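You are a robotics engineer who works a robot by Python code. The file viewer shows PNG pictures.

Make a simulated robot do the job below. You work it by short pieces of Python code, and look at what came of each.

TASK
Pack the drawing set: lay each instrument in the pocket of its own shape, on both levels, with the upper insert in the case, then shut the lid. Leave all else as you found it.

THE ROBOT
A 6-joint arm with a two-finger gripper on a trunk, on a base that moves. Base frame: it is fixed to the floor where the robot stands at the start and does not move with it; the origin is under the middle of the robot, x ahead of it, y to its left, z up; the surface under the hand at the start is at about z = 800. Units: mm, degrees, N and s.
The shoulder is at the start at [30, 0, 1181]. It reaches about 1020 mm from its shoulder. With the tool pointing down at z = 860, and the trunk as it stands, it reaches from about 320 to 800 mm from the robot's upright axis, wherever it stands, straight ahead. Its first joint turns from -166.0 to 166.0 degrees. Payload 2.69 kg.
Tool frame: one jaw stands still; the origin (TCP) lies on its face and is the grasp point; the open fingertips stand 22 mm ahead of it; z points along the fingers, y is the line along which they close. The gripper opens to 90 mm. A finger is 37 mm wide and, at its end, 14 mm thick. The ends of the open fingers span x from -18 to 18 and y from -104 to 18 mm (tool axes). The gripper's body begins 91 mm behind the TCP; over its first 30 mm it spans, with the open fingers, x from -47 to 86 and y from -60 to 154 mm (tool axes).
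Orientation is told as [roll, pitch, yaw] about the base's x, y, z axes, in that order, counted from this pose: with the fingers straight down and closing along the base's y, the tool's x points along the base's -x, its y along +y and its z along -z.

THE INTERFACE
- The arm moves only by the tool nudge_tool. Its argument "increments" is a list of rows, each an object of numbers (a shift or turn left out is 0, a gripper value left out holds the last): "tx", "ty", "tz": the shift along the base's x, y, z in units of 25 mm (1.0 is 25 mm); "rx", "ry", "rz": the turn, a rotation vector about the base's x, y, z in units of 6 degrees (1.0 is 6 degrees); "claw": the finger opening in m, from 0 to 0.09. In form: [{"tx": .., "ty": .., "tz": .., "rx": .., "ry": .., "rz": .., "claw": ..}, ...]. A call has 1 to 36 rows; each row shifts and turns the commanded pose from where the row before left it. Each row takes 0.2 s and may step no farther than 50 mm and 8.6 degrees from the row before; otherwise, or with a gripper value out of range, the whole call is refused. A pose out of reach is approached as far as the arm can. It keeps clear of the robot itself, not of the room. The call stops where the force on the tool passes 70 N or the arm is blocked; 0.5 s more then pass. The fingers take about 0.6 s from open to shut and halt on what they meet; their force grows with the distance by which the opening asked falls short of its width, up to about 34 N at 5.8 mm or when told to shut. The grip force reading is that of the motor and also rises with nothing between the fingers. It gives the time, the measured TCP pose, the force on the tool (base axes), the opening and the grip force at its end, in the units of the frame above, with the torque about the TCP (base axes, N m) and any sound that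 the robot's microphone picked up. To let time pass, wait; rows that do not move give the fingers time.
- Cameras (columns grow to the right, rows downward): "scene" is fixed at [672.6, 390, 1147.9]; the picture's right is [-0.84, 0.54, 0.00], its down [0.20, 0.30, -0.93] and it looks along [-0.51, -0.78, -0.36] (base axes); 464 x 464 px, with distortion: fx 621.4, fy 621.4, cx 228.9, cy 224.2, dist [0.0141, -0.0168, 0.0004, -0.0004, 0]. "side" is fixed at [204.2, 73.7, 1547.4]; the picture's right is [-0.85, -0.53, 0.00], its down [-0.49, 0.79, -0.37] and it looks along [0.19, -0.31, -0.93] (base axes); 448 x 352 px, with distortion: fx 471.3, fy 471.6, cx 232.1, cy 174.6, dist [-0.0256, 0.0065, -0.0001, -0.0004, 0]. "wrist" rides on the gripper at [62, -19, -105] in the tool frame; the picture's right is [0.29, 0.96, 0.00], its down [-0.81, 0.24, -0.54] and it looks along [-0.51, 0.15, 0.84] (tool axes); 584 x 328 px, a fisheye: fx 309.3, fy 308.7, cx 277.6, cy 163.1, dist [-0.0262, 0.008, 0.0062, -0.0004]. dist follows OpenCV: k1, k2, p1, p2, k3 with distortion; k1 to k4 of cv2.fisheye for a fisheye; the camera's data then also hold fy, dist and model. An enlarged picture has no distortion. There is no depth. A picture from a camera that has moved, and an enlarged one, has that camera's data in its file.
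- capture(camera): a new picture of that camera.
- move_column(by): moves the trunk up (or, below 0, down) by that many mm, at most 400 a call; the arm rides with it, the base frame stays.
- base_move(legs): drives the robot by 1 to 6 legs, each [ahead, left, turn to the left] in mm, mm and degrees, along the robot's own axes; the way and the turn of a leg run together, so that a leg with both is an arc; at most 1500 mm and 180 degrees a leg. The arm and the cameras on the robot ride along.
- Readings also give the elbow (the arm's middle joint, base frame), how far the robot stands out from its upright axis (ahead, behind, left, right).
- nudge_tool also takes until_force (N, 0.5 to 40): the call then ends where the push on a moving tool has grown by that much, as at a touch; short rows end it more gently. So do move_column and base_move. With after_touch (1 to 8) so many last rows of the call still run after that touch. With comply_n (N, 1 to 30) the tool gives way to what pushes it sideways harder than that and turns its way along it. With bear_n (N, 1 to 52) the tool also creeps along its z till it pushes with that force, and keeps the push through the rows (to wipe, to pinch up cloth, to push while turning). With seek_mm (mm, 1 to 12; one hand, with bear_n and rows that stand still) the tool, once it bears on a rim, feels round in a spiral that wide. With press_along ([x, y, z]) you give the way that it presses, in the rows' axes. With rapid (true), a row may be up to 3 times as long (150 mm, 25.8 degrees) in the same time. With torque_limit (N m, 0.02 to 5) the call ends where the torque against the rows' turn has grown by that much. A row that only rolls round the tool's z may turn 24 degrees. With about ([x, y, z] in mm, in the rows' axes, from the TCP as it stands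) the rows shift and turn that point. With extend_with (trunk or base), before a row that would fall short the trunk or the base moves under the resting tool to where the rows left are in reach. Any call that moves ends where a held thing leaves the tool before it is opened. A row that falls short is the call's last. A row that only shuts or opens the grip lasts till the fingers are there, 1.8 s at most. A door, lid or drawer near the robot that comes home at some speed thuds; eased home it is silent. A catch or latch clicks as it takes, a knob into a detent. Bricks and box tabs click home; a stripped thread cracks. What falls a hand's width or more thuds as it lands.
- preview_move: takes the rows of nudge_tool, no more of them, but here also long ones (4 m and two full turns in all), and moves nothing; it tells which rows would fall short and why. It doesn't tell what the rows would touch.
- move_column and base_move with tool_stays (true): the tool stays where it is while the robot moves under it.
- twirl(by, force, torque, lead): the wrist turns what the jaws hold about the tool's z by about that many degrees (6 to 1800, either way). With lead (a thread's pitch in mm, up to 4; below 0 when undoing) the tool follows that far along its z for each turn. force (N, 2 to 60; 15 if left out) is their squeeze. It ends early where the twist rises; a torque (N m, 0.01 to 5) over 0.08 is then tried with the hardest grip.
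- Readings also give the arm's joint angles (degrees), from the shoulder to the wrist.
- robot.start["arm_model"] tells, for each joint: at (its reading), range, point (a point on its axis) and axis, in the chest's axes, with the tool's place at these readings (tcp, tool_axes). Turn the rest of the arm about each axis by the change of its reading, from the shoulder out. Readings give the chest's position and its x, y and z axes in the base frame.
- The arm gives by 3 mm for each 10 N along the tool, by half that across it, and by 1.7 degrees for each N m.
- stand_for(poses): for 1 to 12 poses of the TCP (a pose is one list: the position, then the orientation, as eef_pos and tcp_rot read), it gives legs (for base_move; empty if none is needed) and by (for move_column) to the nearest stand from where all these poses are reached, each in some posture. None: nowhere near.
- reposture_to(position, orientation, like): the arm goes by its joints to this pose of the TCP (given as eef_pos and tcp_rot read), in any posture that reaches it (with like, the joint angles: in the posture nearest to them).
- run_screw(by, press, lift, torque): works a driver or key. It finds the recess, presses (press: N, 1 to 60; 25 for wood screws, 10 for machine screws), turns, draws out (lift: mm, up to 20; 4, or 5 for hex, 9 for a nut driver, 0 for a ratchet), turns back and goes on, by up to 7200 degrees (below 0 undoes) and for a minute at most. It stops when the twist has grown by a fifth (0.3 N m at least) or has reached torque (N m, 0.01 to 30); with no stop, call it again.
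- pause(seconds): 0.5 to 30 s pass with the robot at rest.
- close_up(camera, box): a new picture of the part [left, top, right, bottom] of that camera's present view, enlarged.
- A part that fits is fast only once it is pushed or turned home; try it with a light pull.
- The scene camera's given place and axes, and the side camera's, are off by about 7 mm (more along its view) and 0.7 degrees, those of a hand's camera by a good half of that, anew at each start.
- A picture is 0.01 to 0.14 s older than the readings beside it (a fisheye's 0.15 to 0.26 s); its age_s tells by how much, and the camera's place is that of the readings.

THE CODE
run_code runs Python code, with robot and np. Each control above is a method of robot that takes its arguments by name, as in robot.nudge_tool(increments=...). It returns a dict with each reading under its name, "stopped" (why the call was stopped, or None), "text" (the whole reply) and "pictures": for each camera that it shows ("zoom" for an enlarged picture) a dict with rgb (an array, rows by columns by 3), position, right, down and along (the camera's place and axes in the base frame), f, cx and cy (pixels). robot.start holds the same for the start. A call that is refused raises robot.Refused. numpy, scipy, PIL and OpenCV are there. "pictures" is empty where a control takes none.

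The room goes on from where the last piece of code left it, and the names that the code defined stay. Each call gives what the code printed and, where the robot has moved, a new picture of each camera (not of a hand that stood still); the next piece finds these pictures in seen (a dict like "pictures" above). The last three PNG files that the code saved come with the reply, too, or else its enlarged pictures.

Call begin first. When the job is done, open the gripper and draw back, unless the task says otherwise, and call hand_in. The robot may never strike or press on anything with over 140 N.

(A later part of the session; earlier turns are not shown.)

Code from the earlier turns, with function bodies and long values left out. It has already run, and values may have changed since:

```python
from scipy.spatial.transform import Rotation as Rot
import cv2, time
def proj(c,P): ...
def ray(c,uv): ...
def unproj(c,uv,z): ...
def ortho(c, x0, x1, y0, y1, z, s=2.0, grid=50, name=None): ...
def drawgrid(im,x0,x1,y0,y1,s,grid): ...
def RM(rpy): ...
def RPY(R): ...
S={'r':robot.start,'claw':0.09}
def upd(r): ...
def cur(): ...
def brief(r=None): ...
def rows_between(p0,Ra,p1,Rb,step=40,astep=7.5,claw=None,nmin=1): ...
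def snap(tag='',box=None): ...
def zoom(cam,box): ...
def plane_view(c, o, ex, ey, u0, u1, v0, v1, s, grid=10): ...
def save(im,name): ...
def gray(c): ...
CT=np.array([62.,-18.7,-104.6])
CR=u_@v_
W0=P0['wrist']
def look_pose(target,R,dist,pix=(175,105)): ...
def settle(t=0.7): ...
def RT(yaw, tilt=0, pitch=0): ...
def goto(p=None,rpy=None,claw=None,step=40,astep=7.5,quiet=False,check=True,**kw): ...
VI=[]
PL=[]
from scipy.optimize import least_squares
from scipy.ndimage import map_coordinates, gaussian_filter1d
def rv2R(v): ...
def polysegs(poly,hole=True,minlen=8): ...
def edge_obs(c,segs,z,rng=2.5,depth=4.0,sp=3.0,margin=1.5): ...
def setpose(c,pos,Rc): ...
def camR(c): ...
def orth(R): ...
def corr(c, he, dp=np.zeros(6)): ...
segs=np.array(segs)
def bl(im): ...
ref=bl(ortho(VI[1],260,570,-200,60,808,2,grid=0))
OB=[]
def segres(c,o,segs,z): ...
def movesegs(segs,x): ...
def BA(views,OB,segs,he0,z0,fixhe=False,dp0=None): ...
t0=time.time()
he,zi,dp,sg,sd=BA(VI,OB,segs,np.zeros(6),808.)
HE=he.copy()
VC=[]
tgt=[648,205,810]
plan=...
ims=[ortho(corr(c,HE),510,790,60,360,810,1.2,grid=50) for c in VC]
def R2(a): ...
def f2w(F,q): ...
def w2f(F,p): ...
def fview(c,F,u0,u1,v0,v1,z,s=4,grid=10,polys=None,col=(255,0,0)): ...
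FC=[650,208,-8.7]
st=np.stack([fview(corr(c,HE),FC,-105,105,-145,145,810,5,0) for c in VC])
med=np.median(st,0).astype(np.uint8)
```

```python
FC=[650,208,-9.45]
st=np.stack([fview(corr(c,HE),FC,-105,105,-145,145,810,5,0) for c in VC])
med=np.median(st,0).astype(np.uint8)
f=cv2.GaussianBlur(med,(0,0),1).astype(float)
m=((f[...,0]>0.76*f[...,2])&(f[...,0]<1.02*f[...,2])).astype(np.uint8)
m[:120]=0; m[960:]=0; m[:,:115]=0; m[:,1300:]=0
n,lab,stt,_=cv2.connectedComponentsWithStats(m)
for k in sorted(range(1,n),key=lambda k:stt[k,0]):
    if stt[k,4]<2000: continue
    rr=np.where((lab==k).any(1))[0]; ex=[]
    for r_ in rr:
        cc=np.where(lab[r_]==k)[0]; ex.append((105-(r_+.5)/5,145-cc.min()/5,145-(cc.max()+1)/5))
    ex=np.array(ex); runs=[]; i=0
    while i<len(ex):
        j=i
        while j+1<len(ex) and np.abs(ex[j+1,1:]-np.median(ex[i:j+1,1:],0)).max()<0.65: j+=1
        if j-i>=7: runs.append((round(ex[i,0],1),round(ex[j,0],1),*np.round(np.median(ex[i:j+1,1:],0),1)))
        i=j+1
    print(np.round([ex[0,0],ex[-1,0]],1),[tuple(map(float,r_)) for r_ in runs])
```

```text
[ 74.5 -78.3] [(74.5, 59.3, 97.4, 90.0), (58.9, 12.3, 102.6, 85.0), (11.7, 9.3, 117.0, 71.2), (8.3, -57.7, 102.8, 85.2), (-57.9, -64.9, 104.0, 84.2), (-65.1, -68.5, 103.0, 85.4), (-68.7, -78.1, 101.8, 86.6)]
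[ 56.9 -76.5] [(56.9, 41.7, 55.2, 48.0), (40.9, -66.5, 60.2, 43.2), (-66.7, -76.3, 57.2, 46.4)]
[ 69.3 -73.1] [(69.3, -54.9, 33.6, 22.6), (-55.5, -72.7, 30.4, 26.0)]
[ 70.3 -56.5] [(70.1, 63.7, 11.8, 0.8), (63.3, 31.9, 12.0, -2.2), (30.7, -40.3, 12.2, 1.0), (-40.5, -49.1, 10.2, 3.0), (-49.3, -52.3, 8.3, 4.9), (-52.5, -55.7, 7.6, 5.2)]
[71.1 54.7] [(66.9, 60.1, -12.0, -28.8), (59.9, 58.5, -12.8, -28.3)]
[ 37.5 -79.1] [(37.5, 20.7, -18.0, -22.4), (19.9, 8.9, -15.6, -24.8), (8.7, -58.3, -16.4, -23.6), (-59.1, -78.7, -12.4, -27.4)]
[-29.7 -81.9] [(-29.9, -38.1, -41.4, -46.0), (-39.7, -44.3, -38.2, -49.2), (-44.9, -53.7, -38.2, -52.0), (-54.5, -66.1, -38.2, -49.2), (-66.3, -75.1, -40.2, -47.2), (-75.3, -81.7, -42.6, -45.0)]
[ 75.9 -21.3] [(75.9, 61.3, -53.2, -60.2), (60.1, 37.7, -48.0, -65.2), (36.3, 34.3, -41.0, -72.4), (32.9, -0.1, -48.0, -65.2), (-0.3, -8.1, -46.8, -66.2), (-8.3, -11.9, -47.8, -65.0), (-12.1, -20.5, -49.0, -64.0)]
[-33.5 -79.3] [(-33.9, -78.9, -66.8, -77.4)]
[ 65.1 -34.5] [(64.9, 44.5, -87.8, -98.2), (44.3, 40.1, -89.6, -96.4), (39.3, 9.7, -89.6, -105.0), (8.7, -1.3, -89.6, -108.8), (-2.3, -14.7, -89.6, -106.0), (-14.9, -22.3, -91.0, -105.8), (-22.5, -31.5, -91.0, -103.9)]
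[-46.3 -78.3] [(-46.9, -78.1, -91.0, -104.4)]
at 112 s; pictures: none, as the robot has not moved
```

```python
def stack2poly(st):
    # st: [(u_top,u_bot,v_left,v_right)...] from far to near
    Lp=[];Rp=[]
    for a,b,l,r in st: Lp+=[(a,l),(b,l)]; Rp+=[(a,r),(b,r)]
    P=Lp+Rp[::-1]; out=[]
    for p in P:
        if not out or np.linalg.norm(np.subtract(p,out[-1]))>1e-6: out.append(p)
    P=np.array(out,float); keep=[]
    for i in range(len(P)):
        a=P[i]-P[i-1]; b=P[(i+1)%len(P)]-P[i]
        if abs(a[0]*b[1]-a[1]*b[0])>1e-6: keep.append(i)
    return P[keep]
PK0={'compass':[(74.7,59.1,97.4,90),(59.1,12.2,102.7,85.1),(12.2,8.8,117.4,70.6),(8.8,-57.8,102.7,85.1),(-57.8,-65,104,84),(-65,-68.6,102.7,85.1),(-68.6,-78.3,101.6,86.4)],
'dividers':[(57,41.3,55.2,48),(41.3,-66.6,60.3,43.1),(-66.6,-76.5,57.2,46.3)],
'green':[(69.4,-55.2,33.6,22.6),(-55.2,-73.2,30.5,25.8)],
'red':[(70.3,63.5,12,0.9),(63.5,31.3,12,-2.2),(31.3,-40.4,12,.9),(-40.4,-49.2,10.2,2.8),(-49.2,-56.5,8,5)],
'bar':[(37.6,20.3,-17.6,-22.4),(20.3,8.8,-15.4,-24.8),(8.8,-58.7,-16.4,-23.6),(-58.7,-79.1,-12.4,-27.5)],
'nib':[(-29.7,-39,-41.3,-46),(-39,-44.6,-38.2,-49.2),(-44.6,-54,-38.2,-52),(-54,-66.2,-38.2,-49.2),(-66.2,-75.2,-40.2,-47.2),(-75.2,-82.5,-42.2,-45.2)],
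'bow':[(76,60.7,-53.2,-60.2),(60.7,37,-48,-65.2),(37,33.6,-40.4,-72.8),(33.6,-0.2,-48,-65.2),(-.2,-8.2,-46.8,-66.3),(-8.2,-12,-48,-65.2),(-12,-21.2,-49,-64.1)],
'tube':[(-33.5,-79.3,-66.6,-77.4)],
'drop':[(65.1,44.4,-87.8,-98.3),(44.4,39.7,-89.6,-96.4),(39.7,9.2,-89.6,-105.3),(9.2,-1.8,-89.6,-108.8),(-1.8,-14.8,-89.6,-105.8),(-14.8,-22.4,-91,-105.8),(-22.4,-32,-91,-104)],
'box':[(-46.4,-78.4,-91,-104.4)]}
PK={k:stack2poly(v) for k,v in PK0.items()}
csegs=np.array([f2w(FC,s_) for k in PK for s_ in polysegs(PK[k],minlen=6.5)]); cname=[k for k in PK for s_ in polysegs(PK[k],minlen=6.5)]
OC=[edge_obs(corr(c,HE),csegs,810,rng=2.0,depth=4.5) for c in VC]; print([len(o) for o in OC],len(csegs))
isegs=sg
from scipy.sparse import lil_matrix
def BA2(sets,he0,zs,thr=0.25):
    # sets: [(views,obs,segs,dp)]
    x0=[he0,zs]; idx=[]; o=6+len(sets)
    for vs,ob,sg,dp in sets:
        idx.append((o,o+6*len(vs),o+6*len(vs)+2*len(sg))); o=idx[-1][2]; x0+= [dp.ravel(),np.zeros(2*len(sg))]
    x=np.concatenate(x0)
    def res(x):
        r=[];pr=[x[:6]/[5,5,5,1,1,1]]
        for k,((vs,ob,sg,_),(a,b,e)) in enumerate(zip(sets,idx)):
            dp=x[a:b].reshape(-1,6); s2=movesegs(sg,x[b:e])
            r+=[segres(corr(c,x[:6],d),o_,s2,x[6+k]) for c,o_,d in zip(vs,ob,dp)]
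            pr+=[(dp/[.5,.5,.5,.08,.08,.08]).ravel(),x[b:e]/15]
        return np.concatenate(r),np.concatenate(pr)
    for it in range(7):
        r,pr=res(x); sc_=max(0.1,1.0/(1+it*it)); w=1/0.2/np.sqrt(1+(r/sc_)**2)
        f0=np.concatenate([r*w,pr]); J=np.zeros((len(f0),len(x)))
        for j in range(len(x)):
            x2=x.copy(); x2[j]+=1e-3; r2,p2=res(x2); J[:,j]=(np.concatenate([r2*w,p2])-f0)/1e-3
        H=J.T@J+1e-6*np.eye(len(x)); x=x-np.linalg.solve(H,J.T@f0)
    r,pr=res(x); print('median res',np.median(abs(r)),'sd',np.round(np.sqrt(np.diag(np.linalg.inv(H)))[:6+len(sets)],2))
    return x[:6],x[6:6+len(sets)],[(x[a:b].reshape(-1,6),movesegs(s_[2],x[b:e])) for s_,(a,b,e) in zip(sets,idx)]
he,zs,outs=BA2([(VI,OB,isegs,dp),(VC,OC,csegs,np.zeros((len(VC),6)))],HE,[zi,810])
print(np.round(he,2),zs); print(np.round(outs[0][0],2)); print(np.round(outs[1][0],2))
```

```text
[415, 400, 579, 391, 515, 482, 597, 454, 418, 515] 91
median res 0.024245925716152583 sd [1.42 0.8  3.12 0.02 0.04 0.06 0.5  0.53]
[-9.97  0.57  8.42 -0.18  0.23 -0.12] [808.12771858 811.39944724]
[[-0.08  0.03 -0.23 -0.02 -0.01 -0.  ]
 [-0.   -0.33 -0.6  -0.07  0.01 -0.04]
 [ 0.56  0.21  0.03  0.03 -0.05 -0.04]
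 [ 0.06 -0.16  0.05  0.02 -0.01 -0.01]
 [-0.12 -0.27 -0.97 -0.02 -0.01  0.04]
 [-0.03 -0.03  0.67  0.02  0.03  0.05]
 [-0.15  0.22 -0.41  0.01  0.08 -0.  ]
 [ 0.38 -0.36  0.12  0.01 -0.04  0.01]
 [-0.61  0.26  0.   -0.01  0.1   0.03]
 [-0.42 -0.17  0.52 -0.02  0.01  0.02]
 [ 0.61  0.13  1.11 -0.01 -0.03 -0.02]
 [-0.22  0.47 -0.29  0.05  0.03 -0.01]]
[[-0.72 -0.03  0.15  0.08 -0.03  0.01]
 [-0.07  0.26  1.01 -0.08 -0.03  0.02]
 [ 0.64 -0.06 -0.08  0.01 -0.07  0.05]
 [ 0.28 -0.28 -0.46 -0.   -0.02 -0.05]
 [ 0.77  0.35  0.69  0.06 -0.06 -0.07]
 [-0.1  -0.09  0.22  0.02  0.07 -0.01]
 [ 0.04 -0.38 -0.17 -0.01  0.03  0.06]
 [-0.08 -0.1  -0.45  0.01 -0.02 -0.01]
 [-0.42  0.45 -0.24  0.03  0.03 -0.04]
 [-0.32 -0.16 -0.67  0.09  0.06 -0.01]]
at 112 s; pictures: none, as the robot has not moved
```

```python
HE=np.array([-6.8,2.4,1.4,-.18,.23,-.12])
VC2=[];VI2=[]
def view(tgt,y,t,pt,d,pix=(175,105),box=[55,0,295,240],zmin=880):
    R=RT(y,t,pt); p=look_pose(tgt,R,d,pix)
    assert p[2]>zmin,p
    goto(p,R,quiet=True); settle(); return snap(f'{y},{t},{pt},{d}',box)
for a in [([650,260,810],0,0,0,215),([640,150,810],0,0,0,215),([610,205,810],0,0,-15,205),([650,205,810],0,0,5,480),([650,205,810],0,15,-5,450)]:
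    try: VC2.append(view(*a))
    except Exception as e: print(a,e)
for a in [([460,-70,808],0,0,-15,470),([415,-70,808],-60,0,-10,450),([470,-70,808],0,0,-10,200),([370,-70,808],0,0,-25,195),([380,-90,808],-60,0,0,205)]:
    try: VI2.append(view(*a))
    except Exception as e: print(a,e)
isegs0=sg
OI2=[edge_obs(corr(c,HE),isegs0,808.1,rng=3) for c in VI2]; OC2=[edge_obs(corr(c,HE),csegs,811,rng=2.5,depth=4.5) for c in VC2]
print([len(o) for o in OI2+OC2])
he,zs,outs=BA2([(VI+VI2,OB+OI2,isegs0,np.zeros((len(VI+VI2),6))),(VC+VC2,OC+OC2,csegs,np.zeros((len(VC+VC2),6)))],HE,[808,811])
print(np.round(he,2),zs); print(np.round(outs[0][0][-5:],2)); print(np.round(outs[1][0][-5:],2))
```

```text
([370, -70, 808], 0, 0, -25, 195) [380.50664171  -9.88328167 877.54306282]
[237, 235, 114, 207, 398, 275, 312, 365, 368]
median res 0.02466322754038064 sd [0.22 0.2  0.56 0.02 0.03 0.06 0.47 0.47]
[-4.63  3.57 -3.35 -0.19  0.22 -0.1 ] [808.08939044 811.72048557]
[[-0.29  0.67 -0.22  0.05  0.03 -0.02]
 [ 0.35 -0.01  0.29 -0.01 -0.04  0.01]
 [-0.26 -0.56 -0.56 -0.02  0.04 -0.04]
 [-0.56 -0.26 -0.06  0.    0.01  0.02]
 [ 0.5  -0.1  -0.17  0.02 -0.01  0.  ]]
[[-0.26  0.57  0.19  0.02  0.    0.02]
 [-0.41  0.16  0.44  0.   -0.03 -0.01]
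 [-0.08 -0.27 -0.52 -0.01  0.07  0.09]
 [-0.43 -0.09 -0.52  0.05 -0.01  0.07]
 [ 0.22  0.12  0.16  0.02  0.01 -0.1 ]]
at 135 s; pictures: scene, wrist, side, 217_zoom.png, 221_zoom.png, 225_zoom.png
```

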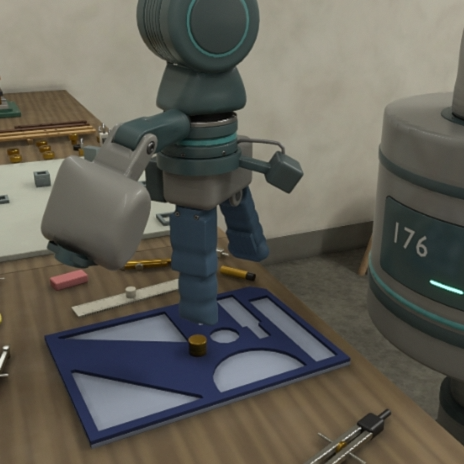

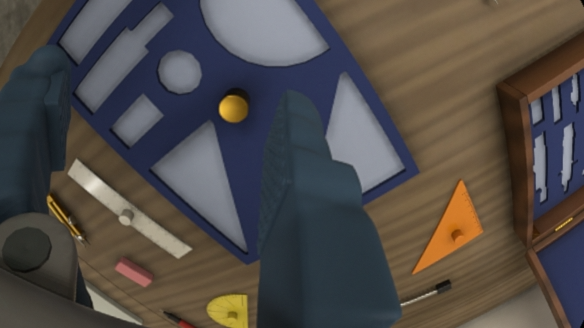

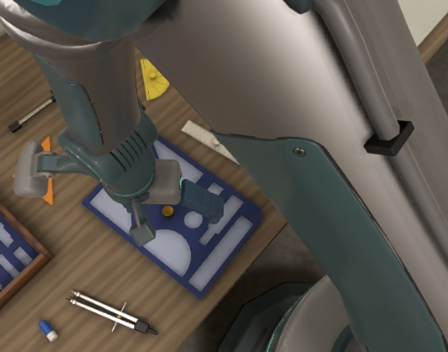

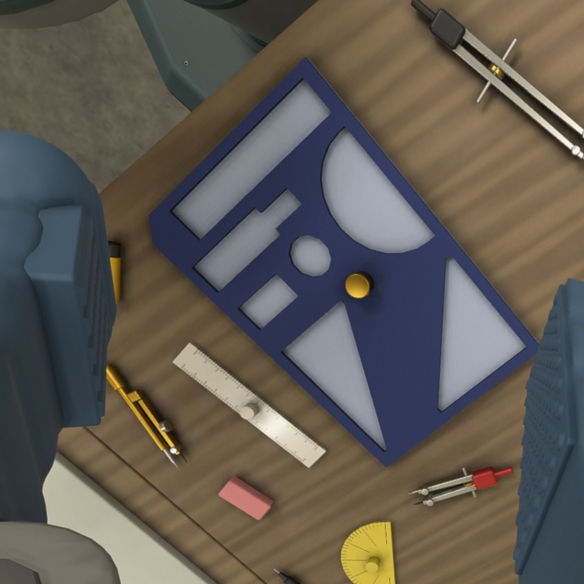

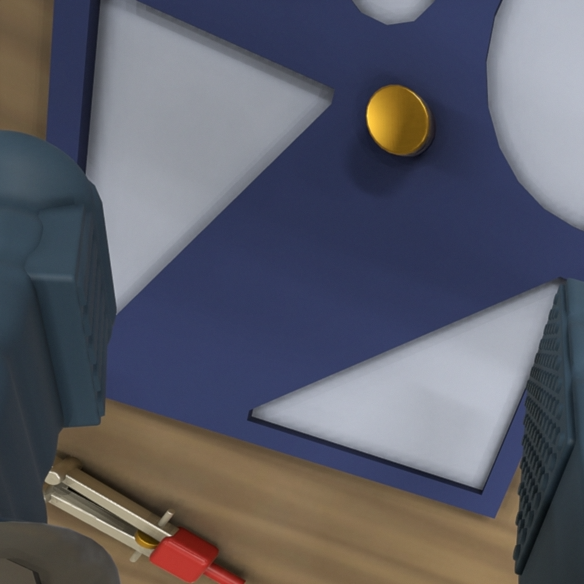

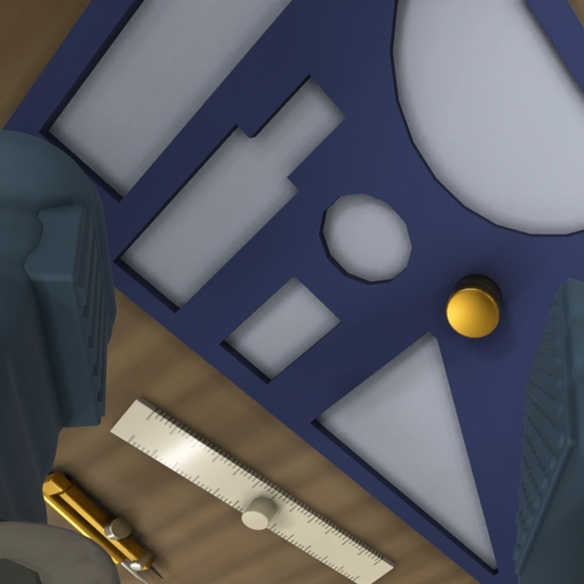

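```python
HE=he.copy(); ZI,ZC=zs
VIc=[corr(c,HE,d) for c,d in zip(VI+VI2,outs[0][0])]; VCc=[corr(c,HE,d) for c,d in zip(VC+VC2,outs[1][0])]
isegs=outs[0][1]; csegs=outs[1][1]
def segang(sg):
    e=sg[:,1]-sg[:,0]; L=np.linalg.norm(e,axis=1); a=(np.degrees(np.arctan2(e[:,1],e[:,0]))+45)%90-45
    k=(L>25)&(abs(a-np.median(a[L>25]))<1); return np.sum(a[k]*L[k]**3)/np.sum(L[k]**3)
FC=[650,208,segang(csegs)]; print(FC,segang(isegs))
def refine_rect(poly,F,views,z,depth,rng=1.5):
    poly=poly.copy(); n=len(poly)
    a=poly; b=np.roll(poly,-1,0); area=np.sum(a[:,0]*b[:,1]-a[:,1]*b[:,0])
    sgs=np.array([[p,q] if area>0 else [q,p] for p,q in zip(a,b)]); sw=f2w(F,sgs)
    acc=[[] for _ in range(n)]
    for c in views:
        o=edge_obs(c,sw,z,rng=rng,depth=depth,sp=1.0,margin=0.9)
        if len(o):
            P=w2f(F,unproj(c,o[:,1:],z))
            for k,p in zip(o[:,0].astype(int),P): acc[k].append(p)
    for k in range(n):
        ax=0 if abs(a[k,0]-b[k,0])<1e-6 else 1
        if len(acc[k])>=4:
            v=np.median(np.array(acc[k])[:,ax]); poly[k,ax]=v; poly[(k+1)%n,ax]=v
    return poly
# shift of the first tracing
old=np.array([s_ for k in PK for s_ in polysegs(PK[k],minlen=6.5)]); new=w2f(FC,csegs)
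for k in PK:
    I=[i for i,n_ in enumerate(cname) if n_==k]; d=(new[I]-old[I]).mean(1); e=old[I][:,1]-old[I][:,0]
    du=np.median(d[abs(e[:,0])<1e-6,0]) if (abs(e[:,0])<1e-6).any() else 0; dv=np.median(d[abs(e[:,1])<1e-6,1])
    PK[k]=refine_rect(PK[k]+[du,dv],FC,VCc,ZC,4.5,rng=2.0)
    PK[k]=refine_rect(PK[k],FC,VCc,ZC,4.5,rng=1.0)
    print(k,np.round(PK[k],1).tolist())
st=np.stack([fview(c,FC,-105,105,-145,145,ZC,5,0) for c in VCc]); med=np.median(st,0).astype(np.uint8)
im=drawgrid(med,-105,105,-145,145,5,10)
for pl in PK.values(): cv2.polylines(im,[np.round(np.stack([(145-pl[:,1])*5-.5,(105-pl[:,0])*5-.5],1)*16).astype(np.int32)],True,(255,0,0),1,cv2.LINE_AA,4)
save(im,'m.png')
```

```text
[650, 208, np.float64(-9.598805468835902)] -5.802446682055206
compass [[76.4, 99.5], [60.4, 99.5], [60.4, 104.7], [12.6, 104.7], [12.6, 119.5], [8.0, 119.5], [8.0, 104.7], [-58.0, 104.7], [-58.0, 105.9], [-65.2, 105.9], [-65.2, 104.7], [-68.8, 104.7], [-68.8, 103.6], [-80.5, 103.6], [-80.5, 87.4], [-68.8, 87.4], [-68.8, 86.3], [-65.2, 86.3], [-65.2, 85.2], [-58.0, 85.2], [-58.0, 86.3], [8.0, 86.3], [8.0, 71.6], [12.6, 71.6], [12.6, 86.3], [60.4, 86.3], [60.4, 91.5], [76.4, 91.5]]
dividers [[58.4, 56.6], [42.4, 56.6], [42.4, 61.6], [-68.5, 61.6], [-68.5, 58.5], [-78.5, 58.5], [-78.5, 46.7], [-68.5, 46.7], [-68.5, 43.6], [42.4, 43.6], [42.4, 48.6], [58.4, 48.6]]
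green [[70.9, 34.6], [-53.7, 34.6], [-53.7, 31.4], [-71.7, 31.4], [-71.7, 25.9], [-53.7, 25.9], [-53.7, 22.7], [70.9, 22.7]]
red [[71.9, 12.7], [-38.8, 12.7], [-38.8, 10.7], [-47.6, 10.7], [-47.6, 8.5], [-54.9, 8.5], [-54.9, 4.9], [-47.6, 4.9], [-47.6, 2.7], [-38.8, 2.7], [-38.8, 0.7], [30.9, 0.7], [30.9, -2.3], [64.9, -2.3], [64.9, 0.7], [71.9, 0.7]]
bar [[35.7, -17.6], [18.4, -17.6], [18.4, -15.3], [6.9, -15.3], [6.9, -16.3], [-59.0, -16.3], [-59.0, -12.3], [-81.0, -12.3], [-81.0, -28.3], [-59.0, -28.3], [-59.0, -24.3], [6.9, -24.3], [6.9, -25.3], [18.4, -25.3], [18.4, -23.0], [35.7, -23.0]]
nib [[-29.1, -41.6], [-39.0, -41.6], [-39.0, -38.3], [-66.2, -38.3], [-66.2, -40.3], [-75.2, -40.3], [-75.2, -42.4], [-84.0, -42.4], [-84.0, -46.0], [-75.2, -46.0], [-75.2, -48.2], [-66.2, -48.2], [-66.2, -50.2], [-55.5, -50.2], [-55.5, -53.2], [-44.5, -53.2], [-44.5, -50.2], [-39.0, -50.2], [-39.0, -46.9], [-29.1, -46.9]]
bow [[77.8, -53.2], [61.9, -53.2], [61.9, -48.0], [38.0, -48.0], [38.0, -40.3], [33.4, -40.3], [33.4, -48.0], [0.2, -48.0], [0.2, -46.9], [-7.8, -46.9], [-7.8, -48.0], [-11.6, -48.0], [-11.6, -49.1], [-22.0, -49.1], [-22.0, -65.3], [-11.6, -65.3], [-11.6, -66.4], [-7.8, -66.4], [-7.8, -67.6], [0.2, -67.6], [0.2, -66.4], [33.4, -66.4], [33.4, -74.2], [38.0, -74.2], [38.0, -66.4], [61.9, -66.4], [61.9, -61.2], [77.8, -61.2]]
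tube [[-33.1, -67.2], [-81.0, -67.2], [-81.0, -79.2], [-33.1, -79.2]]
drop [[66.9, -88.2], [45.6, -88.2], [45.6, -90.2], [-13.6, -90.2], [-13.6, -91.8], [-30.8, -91.8], [-30.8, -106.2], [-21.2, -106.2], [-21.2, -108.2], [-2.0, -108.2], [-2.0, -111.1], [9.9, -111.1], [9.9, -107.2], [40.9, -107.2], [40.9, -98.2], [45.6, -98.2], [45.6, -100.2], [66.9, -100.2]]
box [[-46.0, -91.7], [-80.0, -91.7], [-80.0, -106.6], [-46.0, -106.6]]
at 135 s; pictures: m.png
```

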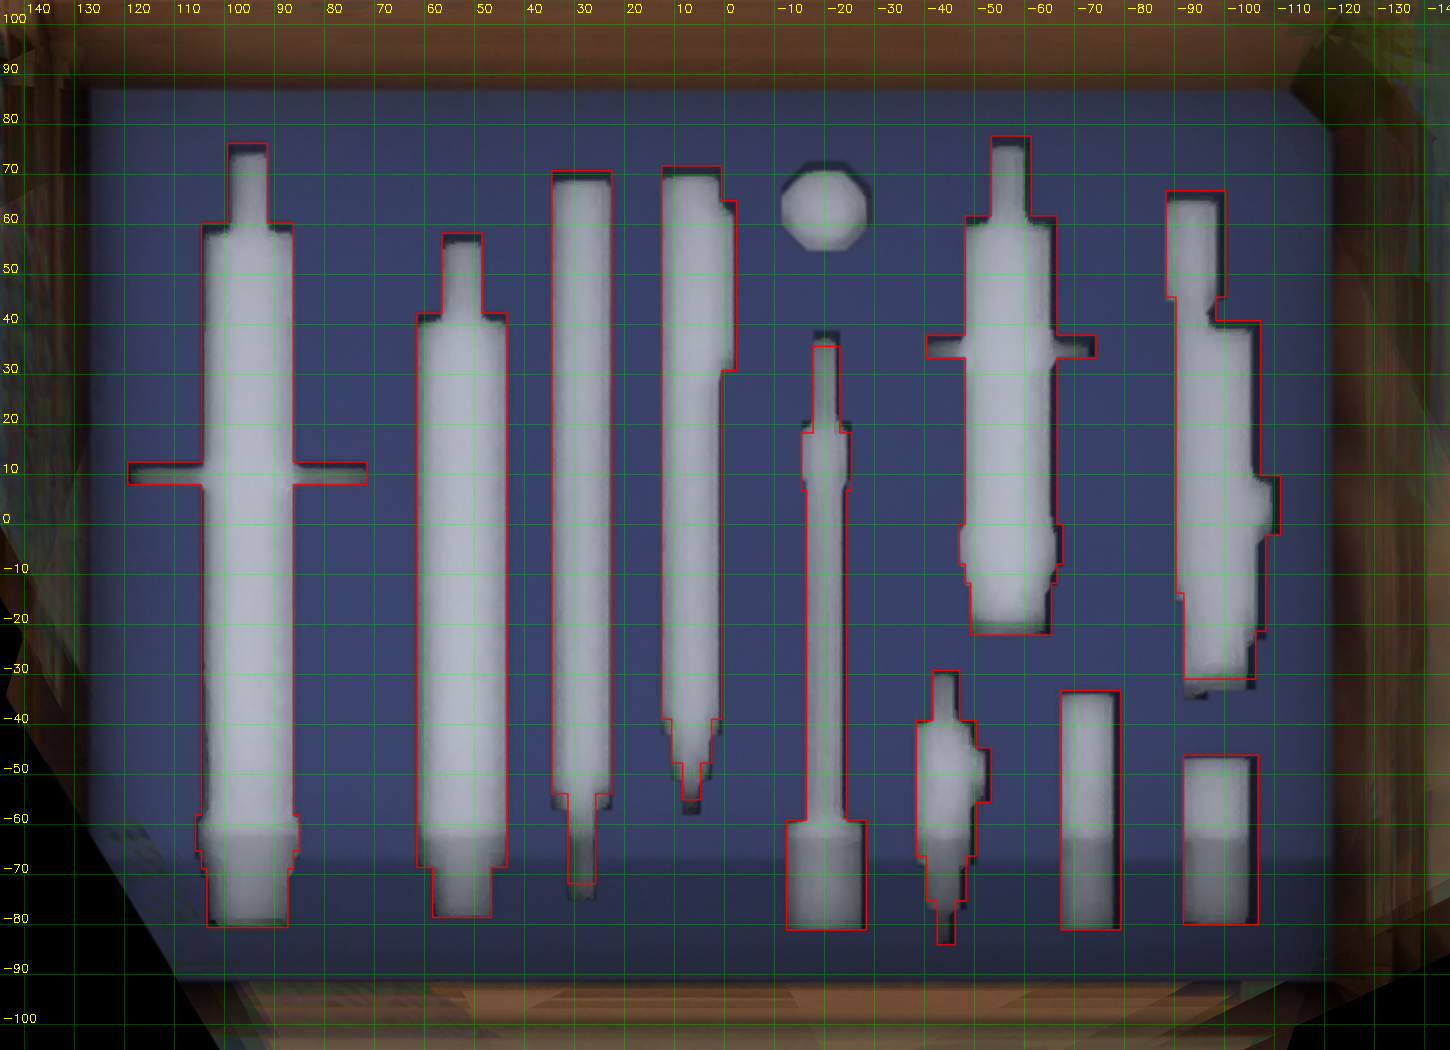

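```python
def setv(k,ax,old,new):
    P=PK[k]; m=abs(P[:,ax]-old)<0.15; assert m.any(),(k,old); P[m,ax]=new
setv('green',0,-53.7,-57.1); setv('green',0,-71.7,-75.1)
setv('red',0,-38.8,-42); setv('red',0,-47.6,-51); setv('red',0,-54.9,-58)
setv('bar',0,35.7,38.9); setv('bar',0,18.4,20.9); setv('bar',0,6.9,8.9); setv('drop',0,-30.8,-32.9)
CSEG=np.array([f2w(FC,s_) for k in PK for s_ in polysegs(PK[k],minlen=7.5)])
IT={'compass':(395,115,170),'box':(465,187,70),'gtri':(430,290,140),'purple':(360,300,70),'brass':(355,255,60),'dividers':(460,385,160),'green':(730,360,170),
'otri':(640,-10,140),'bar':(725,-95,140),'sand':(690,-280,120),'bow':(588,-140,120),'prot':(590,-262,120),'red':(595,-345,150),'eraser':(465,-290,70),'ruler':(415,-212,160),'drop':(360,-280,125),'tube':(280,-192,70),'nib':(268,-268,75)}
def zoom_at(P,size,tag=''):
    p,R=cur(); c=setpose(W0,p+R@(CT+HE[:3]),R@CR@rv2R(HE[3:]))
    P=np.asarray(P,float); uv=proj(c,P); d=np.linalg.norm(P-c['position']); h=max(49,size/2/d*309*1.03)
    u=np.clip(uv[0],h,584-h); v=np.clip(uv[1],h,328-h) if h<164 else 164
    h=min(h,164)
    return snap(tag,[u-h,v-h,u+h,v+h])
def pix(P):
    p,R=cur(); return proj(setpose(W0,p+R@(CT+HE[:3]),R@CR@rv2R(HE[3:])),np.asarray(P,float))
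IV={k:[] for k in IT}
def shoot(k,y,t,pt,d=270,px=(190,75)):
    x_,y_,sz=IT[k]; R=RT(y,t,pt); p=look_pose([x_,y_,804],R,d,px); assert p[2]>885,p
    goto(p,R,quiet=True); settle(); c=corr(zoom_at([x_,y_,804],sz,k),HE); IV[k].append(c); return c
goto([400,-100,980],RT(-60),quiet=True)
for k,a in [('nib',(-60,0,-10)),('tube',(-60,0,-10)),('drop',(-30,0,-10)),('ruler',(0,0,-10)),('eraser',(0,0,-10)),('red',(0,0,-10)),('prot',(0,0,-10)),('sand',(0,0,-10)),('bow',(0,0,-10)),('bar',(0,0,-10)),('otri',(0,0,-10)),
   ('green',(0,0,0)),('dividers',(0,0,-10)),('gtri',(0,0,-10)),('purple',(0,0,-10)),('brass',(0,0,-10)),('box',(0,0,-10)),('compass',(0,0,-10))]:
    try: shoot(k,*a)
    except Exception as e: print(k,e)
ims=[]
for k in IT:
    if IV[k]:
        x_,y_,sz=IT[k]; im=ortho(IV[k][0],x_-sz/2,x_+sz/2,y_-sz/2,y_+sz/2,804,400/sz+1e-6,grid=20)[:400,:400]; cv2.putText(im,k,(300,390),0,.6,(255,255,255),1); ims.append(im)
while len(ims)%3: ims.append(ims[0]*0)
save(np.vstack([np.hstack(ims[i:i+3]) for i in range(0,9,3)]),'m1.png')
save(np.vstack([np.hstack(ims[i:i+3]) for i in range(9,len(ims),3)]),'m2.png')
```

```text
green NOT MOVED: would fall short: row 10 (row 10: the arm is stretched; short by 25.0 mm and 1.0 degrees; no clear posture reaches the last pose from here; it does with the base 100.0 mm ahead and 0.0 to the left; it does with the tool turned by [21.0, -21.0, 0.0] degrees about the base axes; with extend_with the robot looks for a place from which the rows are in reach)
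at 171 s; pictures: scene, wrist, side, m1.png, m2.png
```

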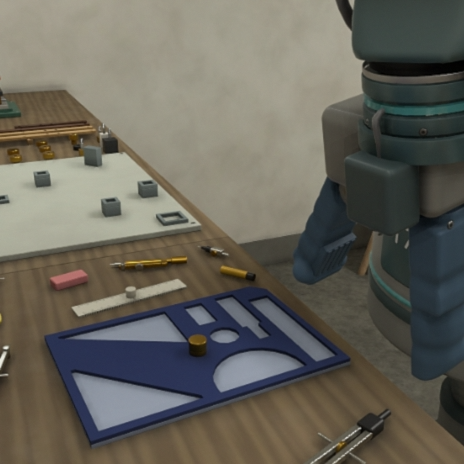

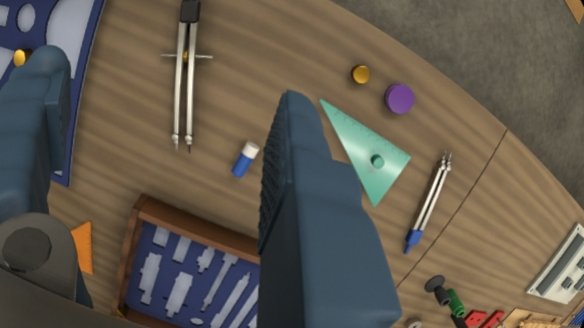

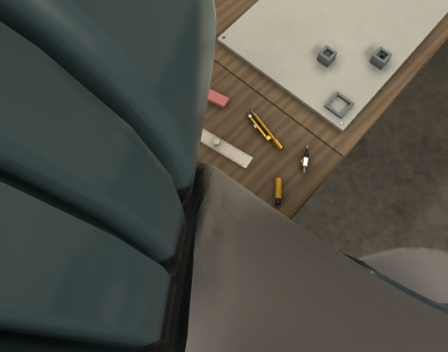

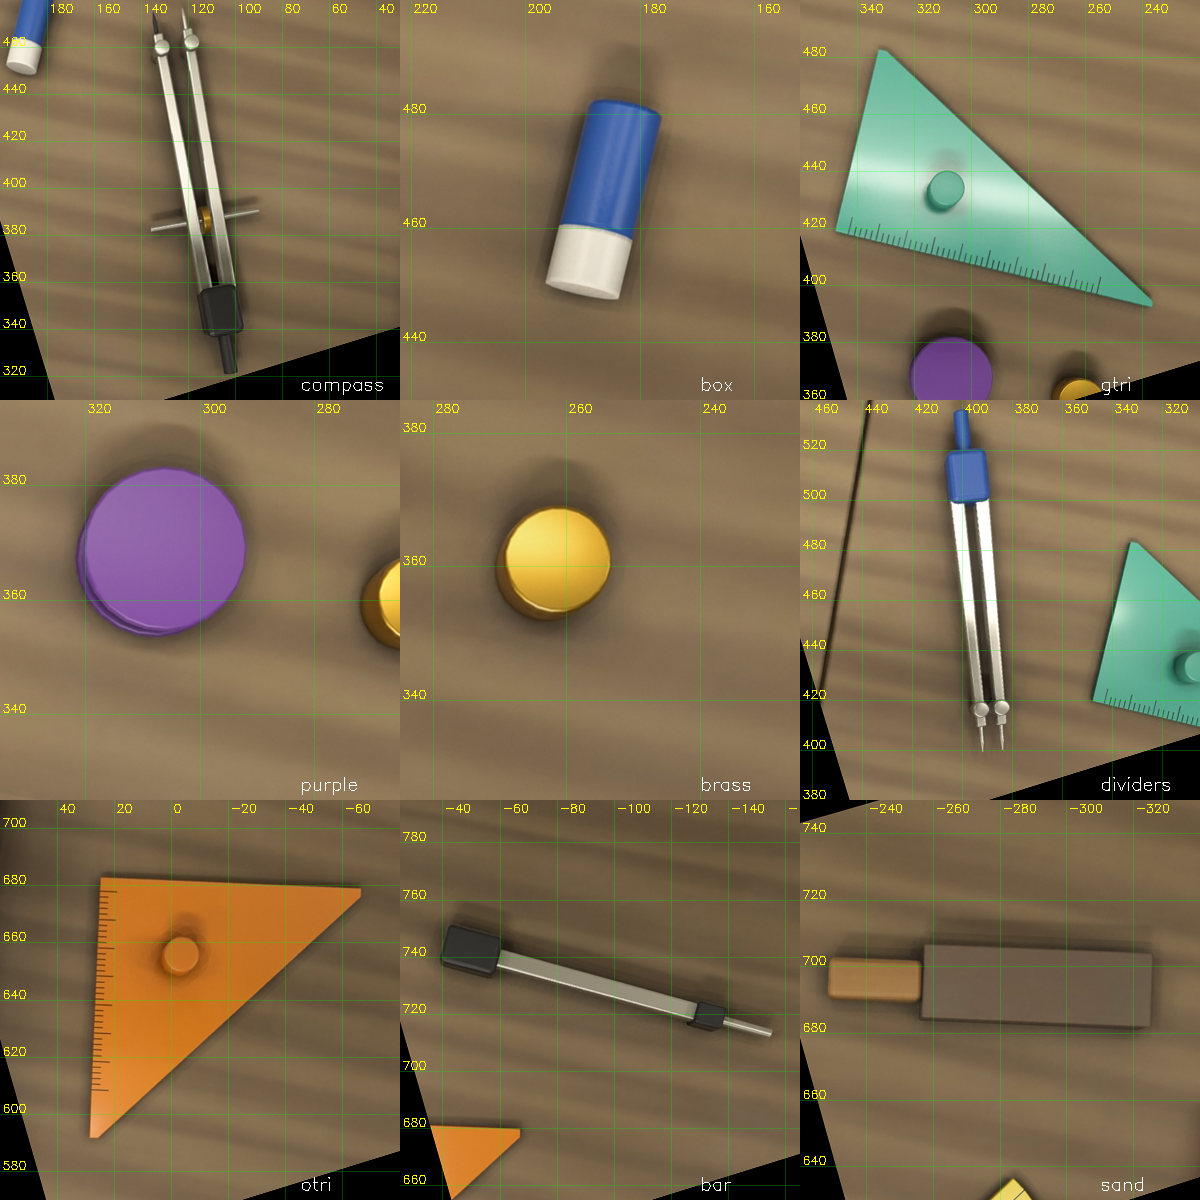

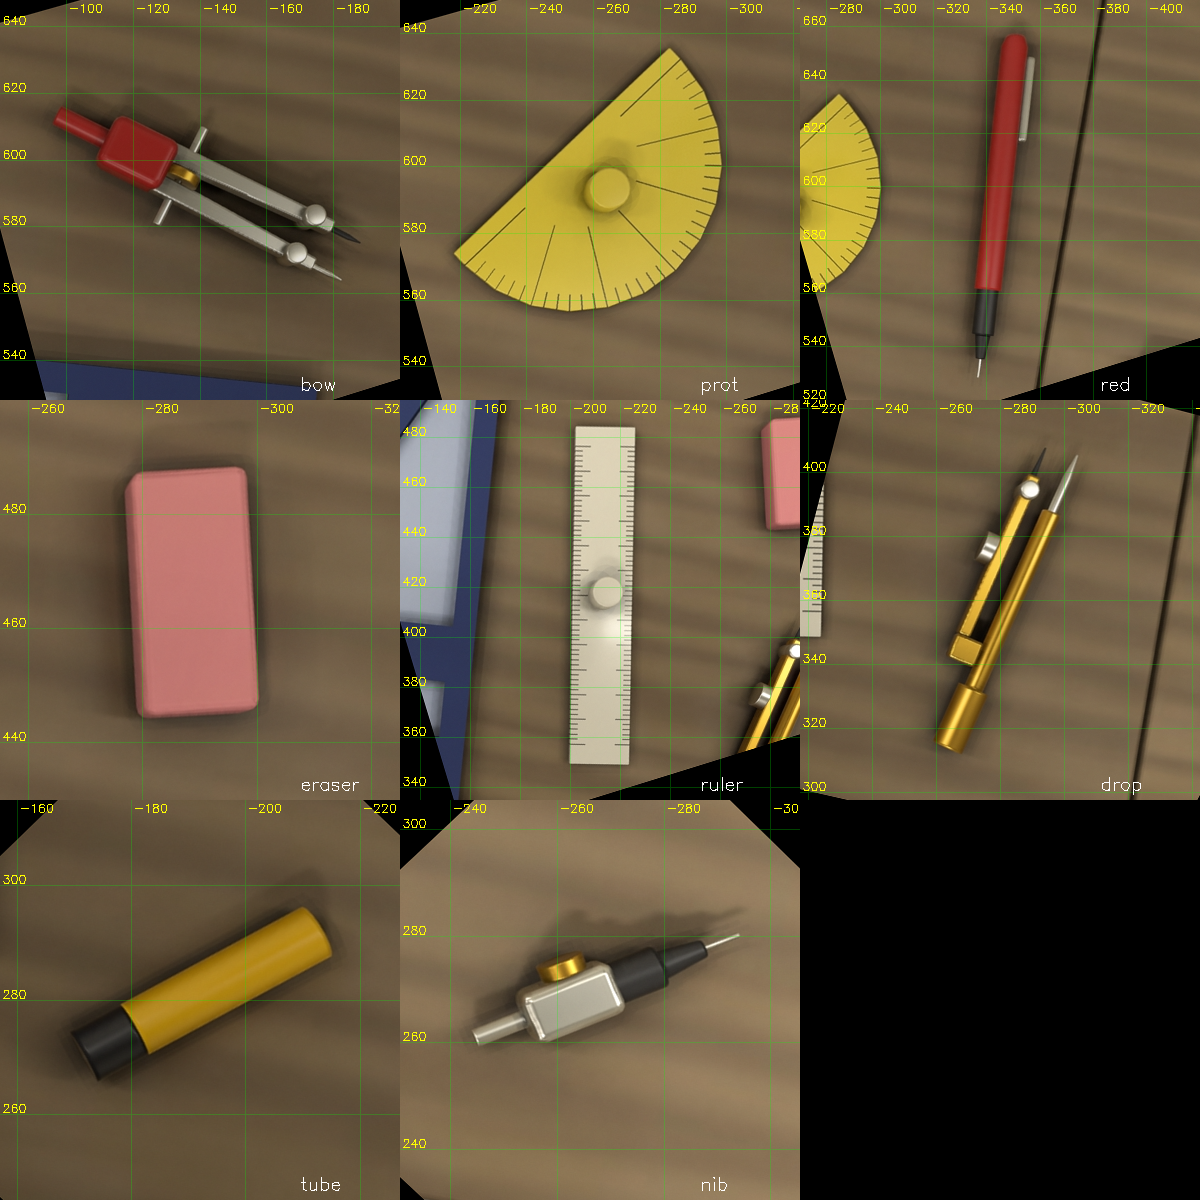

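```python
MAPS={'case':(CSEG,ZC,4.5),'ins':(isegs,ZI,4.0)}
def pose_cam(c,P,R): 
    d=setpose(c,P+R@(CT+HE[:3]),R@CR@rv2R(HE[3:])); d['P']=P; d['R']=R; return d
def locate(cs,maps=None,verbose=True):
    maps=maps or list(MAPS)
    c0=corr(cs[0],HE); P0_,R0_=c0['P'],c0['R']; x=np.zeros(6); n=0; sd=np.ones(6)*.5; r=np.zeros(1)
    for rng in [2.5,1.2]:
        ob=[]
        for c in cs:
            cc=pose_cam(c,P0_+x[:3],rv2R(x[3:])@R0_)
            for m in maps:
                sg,z,dep=MAPS[m]
                if np.linalg.norm(sg.mean((0,1))-P0_[:2])>330: continue
                o=edge_obs(cc,sg,z,rng=rng,depth=dep,sp=2.0)
                if len(o): ob.append((c,o,sg,z,np.linalg.norm(unproj(cc,o[:,1:],z)-cc['position'],axis=1)/c['f']))
        n=sum(len(o[1]) for o in ob)
        if n<15: break
        def res(x): 
            P=P0_+x[:3]; R=rv2R(x[3:])@R0_
            return np.concatenate([segres(pose_cam(c,P,R),o,sg,z)/np.maximum(0.15,0.6*mp) for c,o,sg,z,mp in ob])
        PS=np.array([.5,.5,.5,.09,.09,.09])
        for it in range(8):
            r=res(x); w=1/np.sqrt(1+(r/max(0.6,4/(1+it*it)))**2)/np.sqrt(max(1,n/300))
            J=np.stack([(res(x+1e-3*np.eye(6)[j])-r)/1e-3 for j in range(6)],1)*w[:,None]
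            H=J.T@J+np.diag(1/PS**2); x=x-np.linalg.solve(H,J.T@(r*w)+x/PS**2)
        sd=np.sqrt(np.diag(np.linalg.inv(H)))
    P=P0_+x[:3]; R=rv2R(x[3:])@R0_
    if verbose: print('loc',np.round(P,2),np.round(RPY(R),2),'d',np.round(x,2),'sd',np.round(sd[:3],2),'n',n,'res',round(float(np.median(abs(r))),2))
    return P,R,[pose_cam(c,P,R) for c in cs]
def here(boxes=([60,0,300,240],),verbose=True,maps=None):
    cs=[snap()]+[snap('',b) for b in boxes]
    P,R,cs=locate(cs,maps,verbose); S['P'],S['R'],S['cs']=P,R,cs; return P,R,cs
def rel(d=(0,0,0),rv=(0,0,0),n=1,claw=None,**kw):
    row={k:float(v) for k,v in zip(['tx','ty','tz','rx','ry','rz'],list(np.array(d)/n/25)+list(np.array(rv)/n/6))}
    if claw is not None: row['claw']=float(claw)
    return upd(robot.nudge_tool(increments=[dict(row) for _ in range(n)],**kw))
def touch(maxd=9,f=2.5,st=0.3,d=(0,0,-1)):
    n=min(36,int(np.ceil(maxd/st))); r=rel(np.array(d)*st*n,n=n,until_force=f); return r
goto([440,62,900],RT(0),claw=0.012)
goto([440,62,828],RT(0),step=15); settle()
cs=[snap(),snap('',[60,0,300,240])]
locate(cs[:1]); locate(cs[1:]); P,R,cs=locate(cs)
r=touch(); print(r['text']); r=settle(); brief(); here();
```

```text
t 172.6 pos [440.1, 56.0, 899.6] rot [0.2, 0.1, 0.0] F [0.0, -0.3, -0.1] T [-0.02, 0.0, 0.0] gap 12.6 gf 0.0 stop None
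t 174.0 pos [439.0, 65.8, 830.5] rot [0.1, 0.2, 0.0] F [0.0, 0.5, 0.2] T [0.02, 0.05, -0.01] gap 12.6 gf 0.1 stop None
loc [439.65  64.75 831.47] [ 0.07  0.08 -0.02] d [-0.33 -0.24  0.37  0.01 -0.02  0.03] sd [0.21 0.13 0.17] n 60 res 0.19
loc [439.6   64.46 831.12] [ 0.06  0.1  -0.06] d [-0.39 -0.53  0.01 -0.01  0.01 -0.01] sd [0.25 0.17 0.44] n 46 res 0.04
loc [439.58  64.48 831.33] [ 0.14  0.06 -0.06] d [-0.4  -0.52  0.22  0.07 -0.04 -0.01] sd [0.18 0.1  0.17] n 104 res 0.39
t: 180.6
eef_pos: [439.3, 66.1, 822.1]
tcp_rot: [0.1, 0.0, 0.0]
ft_force: [1.6, 0.0, 2.7]
torque: [0.02, -0.04, -0.02]
finger_gap: 12.6
grasp_force: 0.1
joint angles: [-9.1, 47.1, 0.0, 125.6, 0.3, 7.1, 8.8]
elbow: [350.2, 52.4, 1427.7]
joints allow a turn about the tool's z of: [160.0, -180.0]
trunk travel left (down, up): [-250.0, 290.0]
robot x, y, heading: [-1.0, 0.2, -0.1]
stands out: [500.0, 270.0, 270.0, 270.0]
chest position: [3.2, 0.9, 1180.5]
chest axes: [[1.0, 0.0, -0.0031], [0.0, 1.0, -0.0004], [0.0031, 0.0004, 1.0]]
stopped in row 27: the force on the tool changed by as much as was asked; the commanded pose now lies on the row's line, as far along as the tool got
t 181.3 pos [439.3, 66.1, 822.1] rot [0.1, 0.0, 0.0] F [0.7, -0.3, 0.5] T [0.0, -0.08, 0.02] gap 12.6 gf 0.0 stop None
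loc [438.65  65.04 822.39] [ 0.09 -0.03 -0.03] d [-0.04 -0.25  0.06 -0.    0.    0.  ] sd [0.26 0.18 0.43] n 48 res 0.36
at 181 s; pictures: scene, wrist, side, 305_zoom.png, 309_zoom.png
```

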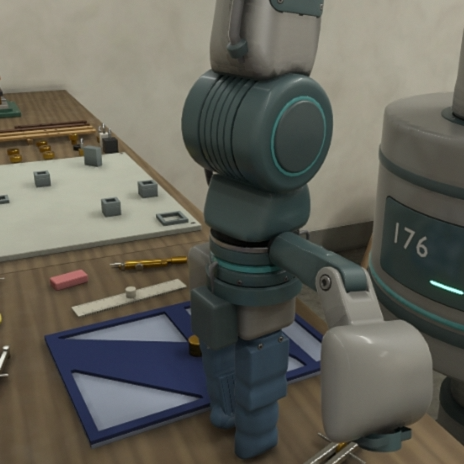

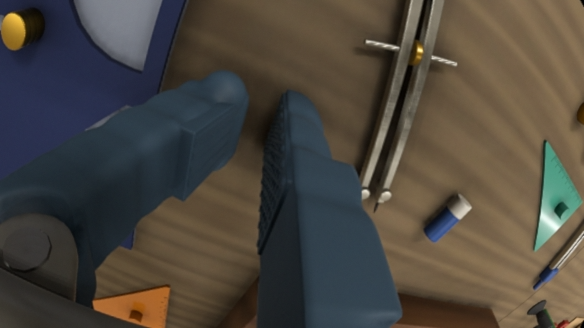

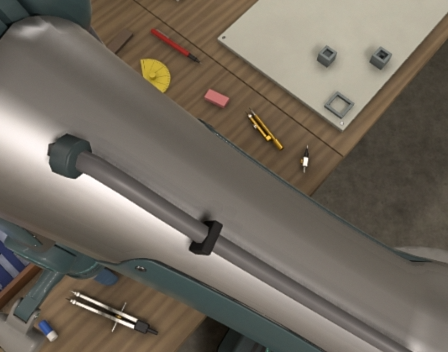

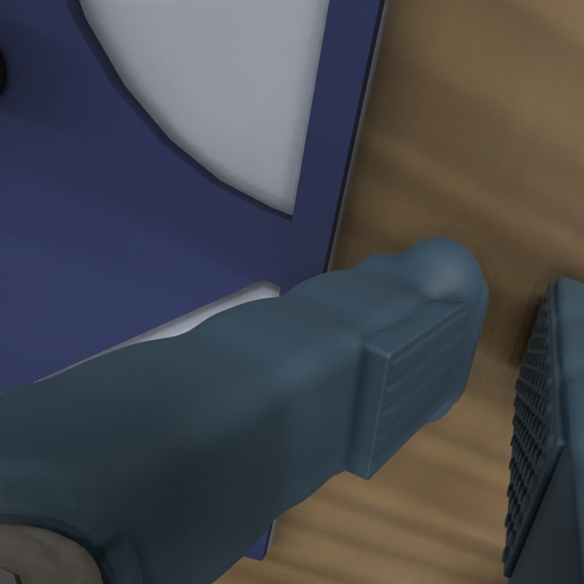

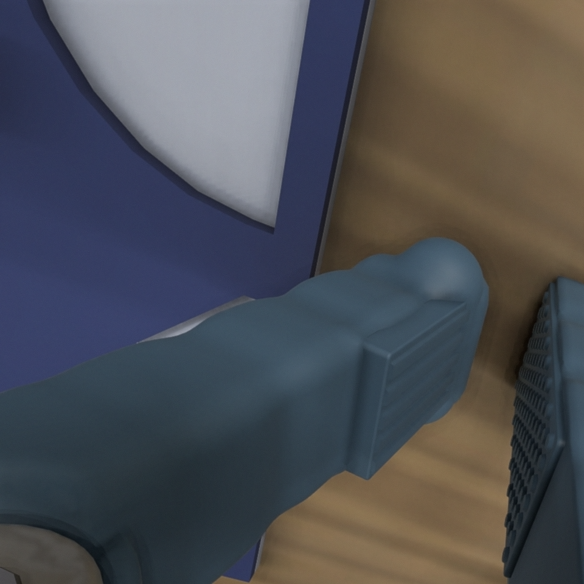

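```python
rel((0,0,30),n=2); settle()
AM=robot.start['arm_model']; JI=[0,1,3,4,5,6]
AP=np.array(AM['point'])[JI]; AA=np.array(AM['axis'])[JI]; AA/=np.linalg.norm(AA,axis=1,keepdims=True); A0=np.array(AM['at'])[JI]; ARG=np.array(AM['range'])[JI]
AT=np.array(AM['tcp']); ATR=orth(np.array(AM['tool_axes']).T)
def chest(dz=0):
    r=S['r']; return np.array(r['chest position'])+[0,0,dz],orth(np.array(r['chest axes']).T)
def fk(q,ch=None,pts=False):
    cp,cR=ch or chest(); R=cR.copy(); t=cp.copy(); J=[]
    for i in range(6):
        J.append(R@AP[i]+t)
        Ri=Rot.from_rotvec(AA[i]*np.radians(q[i]-A0[i])).as_matrix(); t=t+R@(AP[i]-Ri@AP[i]); R=R@Ri
    return (R@AT+t,R@ATR,np.array(J)) if pts else (R@AT+t,R@ATR)
def qnow(): return np.array(S['r']['joint angles'])[JI]
def ik(p,R,q0=None,ch=None):
    q0=qnow() if q0 is None else np.array(q0,float)
    def f(q):
        a,b=fk(q,ch); return np.concatenate([a-p,Rot.from_matrix(b@R.T).as_rotvec()*300])
    s=least_squares(f,np.clip(q0,ARG[:,0]+.1,ARG[:,1]-.1),bounds=(ARG[:,0],ARG[:,1])); return s.x,np.linalg.norm(s.fun)
print(fk(qnow())[0],S['r']['eef_pos'])
for dz in [0,-100,-170,-240]:
    print(dz)
    for p in [(440,62,822),(268,-268,822),(280,-192,822),(355,262,822),(600,200,835),(720,200,835),(730,360,822),(700,-280,822)]:
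        az=np.degrees(np.arctan2(p[1],p[0])); q,e=ik(np.array(p,float),RT(0),[-az,40,110,0,30,az],chest(dz)); print('  ',p,np.round(q),round(e,1))
```

```text
[438.8567648   66.37282712 852.84865261] [440.5, 65.4, 852.7]
0
   (440, 62, 822) [ -8.  47. 125.   1.   7.   8.] 0.0
   (268, -268, 822) [  49.   46.  134.  107.    0. -156.] 0.0
   (280, -192, 822) [ 38.  46. 141.  -1.  -6. -37.] 0.0
   (355, 262, 822) [-39.  47. 125.   0.   8.  38.] 0.0
   (600, 200, 835) [-19.  57.  89.   0.  33.  19.] 0.0
   (720, 200, 835) [-16.  71.  57.   0.  52.  16.] 0.0
   (730, 360, 822) [-27.  93.  12.   0.  74.  27.] 7.0
   (700, -280, 822) [ 23.  74.  53.   0.  53. -23.] 0.0
-100
   (440, 62, 822) [ -8.  33. 128.   0.  19.   8.] 0.0
   (268, -268, 822) [ 49.  29. 137.   1.  13. -50.] 0.0
   (280, -192, 822) [ 38.  27. 144.   1.   9. -39.] 0.0
   (355, 262, 822) [-39.  33. 128.   0.  19.  39.] 0.0
   (600, 200, 835) [-19.  47.  92.   0.  41.  19.] 0.0
   (720, 200, 835) [-16.  62.  60.   0.  58.  16.] 0.0
   (730, 360, 822) [-27.  85.  14.   0.  81.  27.] 0.0
   (700, -280, 822) [ 23.  65.  56.   0.  59. -23.] 0.0
-170
   (440, 62, 822) [ -8.  23. 128.   0.  29.   8.] 0.0
   (268, -268, 822) [ 49.  18. 137.   0.  25. -49.] 0.0
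   (280, -192, 822) [ 38.  15. 144.   0.  22. -39.] 0.0
   (355, 262, 822) [-39.  23. 128.   0.  29.  39.] 0.0
   (600, 200, 835) [-19.  41.  91.   0.  48.  19.] 0.0
   (720, 200, 835) [-16.  57.  59.   0.  64.  16.] 0.0
   (730, 360, 822) [-27.  81.  12.   0.  87.  27.] 0.9
   (700, -280, 822) [ 23.  59.  56.   0.  65. -23.] 0.0
-240
   (440, 62, 822) [ -8.  15. 125.   0.  40.   8.] 0.0
   (268, -268, 822) [ 49.   9. 134.   0.  37. -49.] 0.0
   (280, -192, 822) [ 38.   4. 141.   0.  35. -38.] 0.0
   (355, 262, 822) [-39.  15. 125.   0.  40.  39.] 0.0
   (600, 200, 835) [-19.  35.  88.   0.  56.  19.] 0.0
   (720, 200, 835) [-16.  53.  56.   0.  72.  16.] 0.0
   (730, 360, 822) [-27.  76.  12.   0.  92.  27.] 6.7
   (700, -280, 822) [ 23.  55.  53.   0.  72. -23.] 0.0
at 183 s; pictures: scene, wrist, side
```

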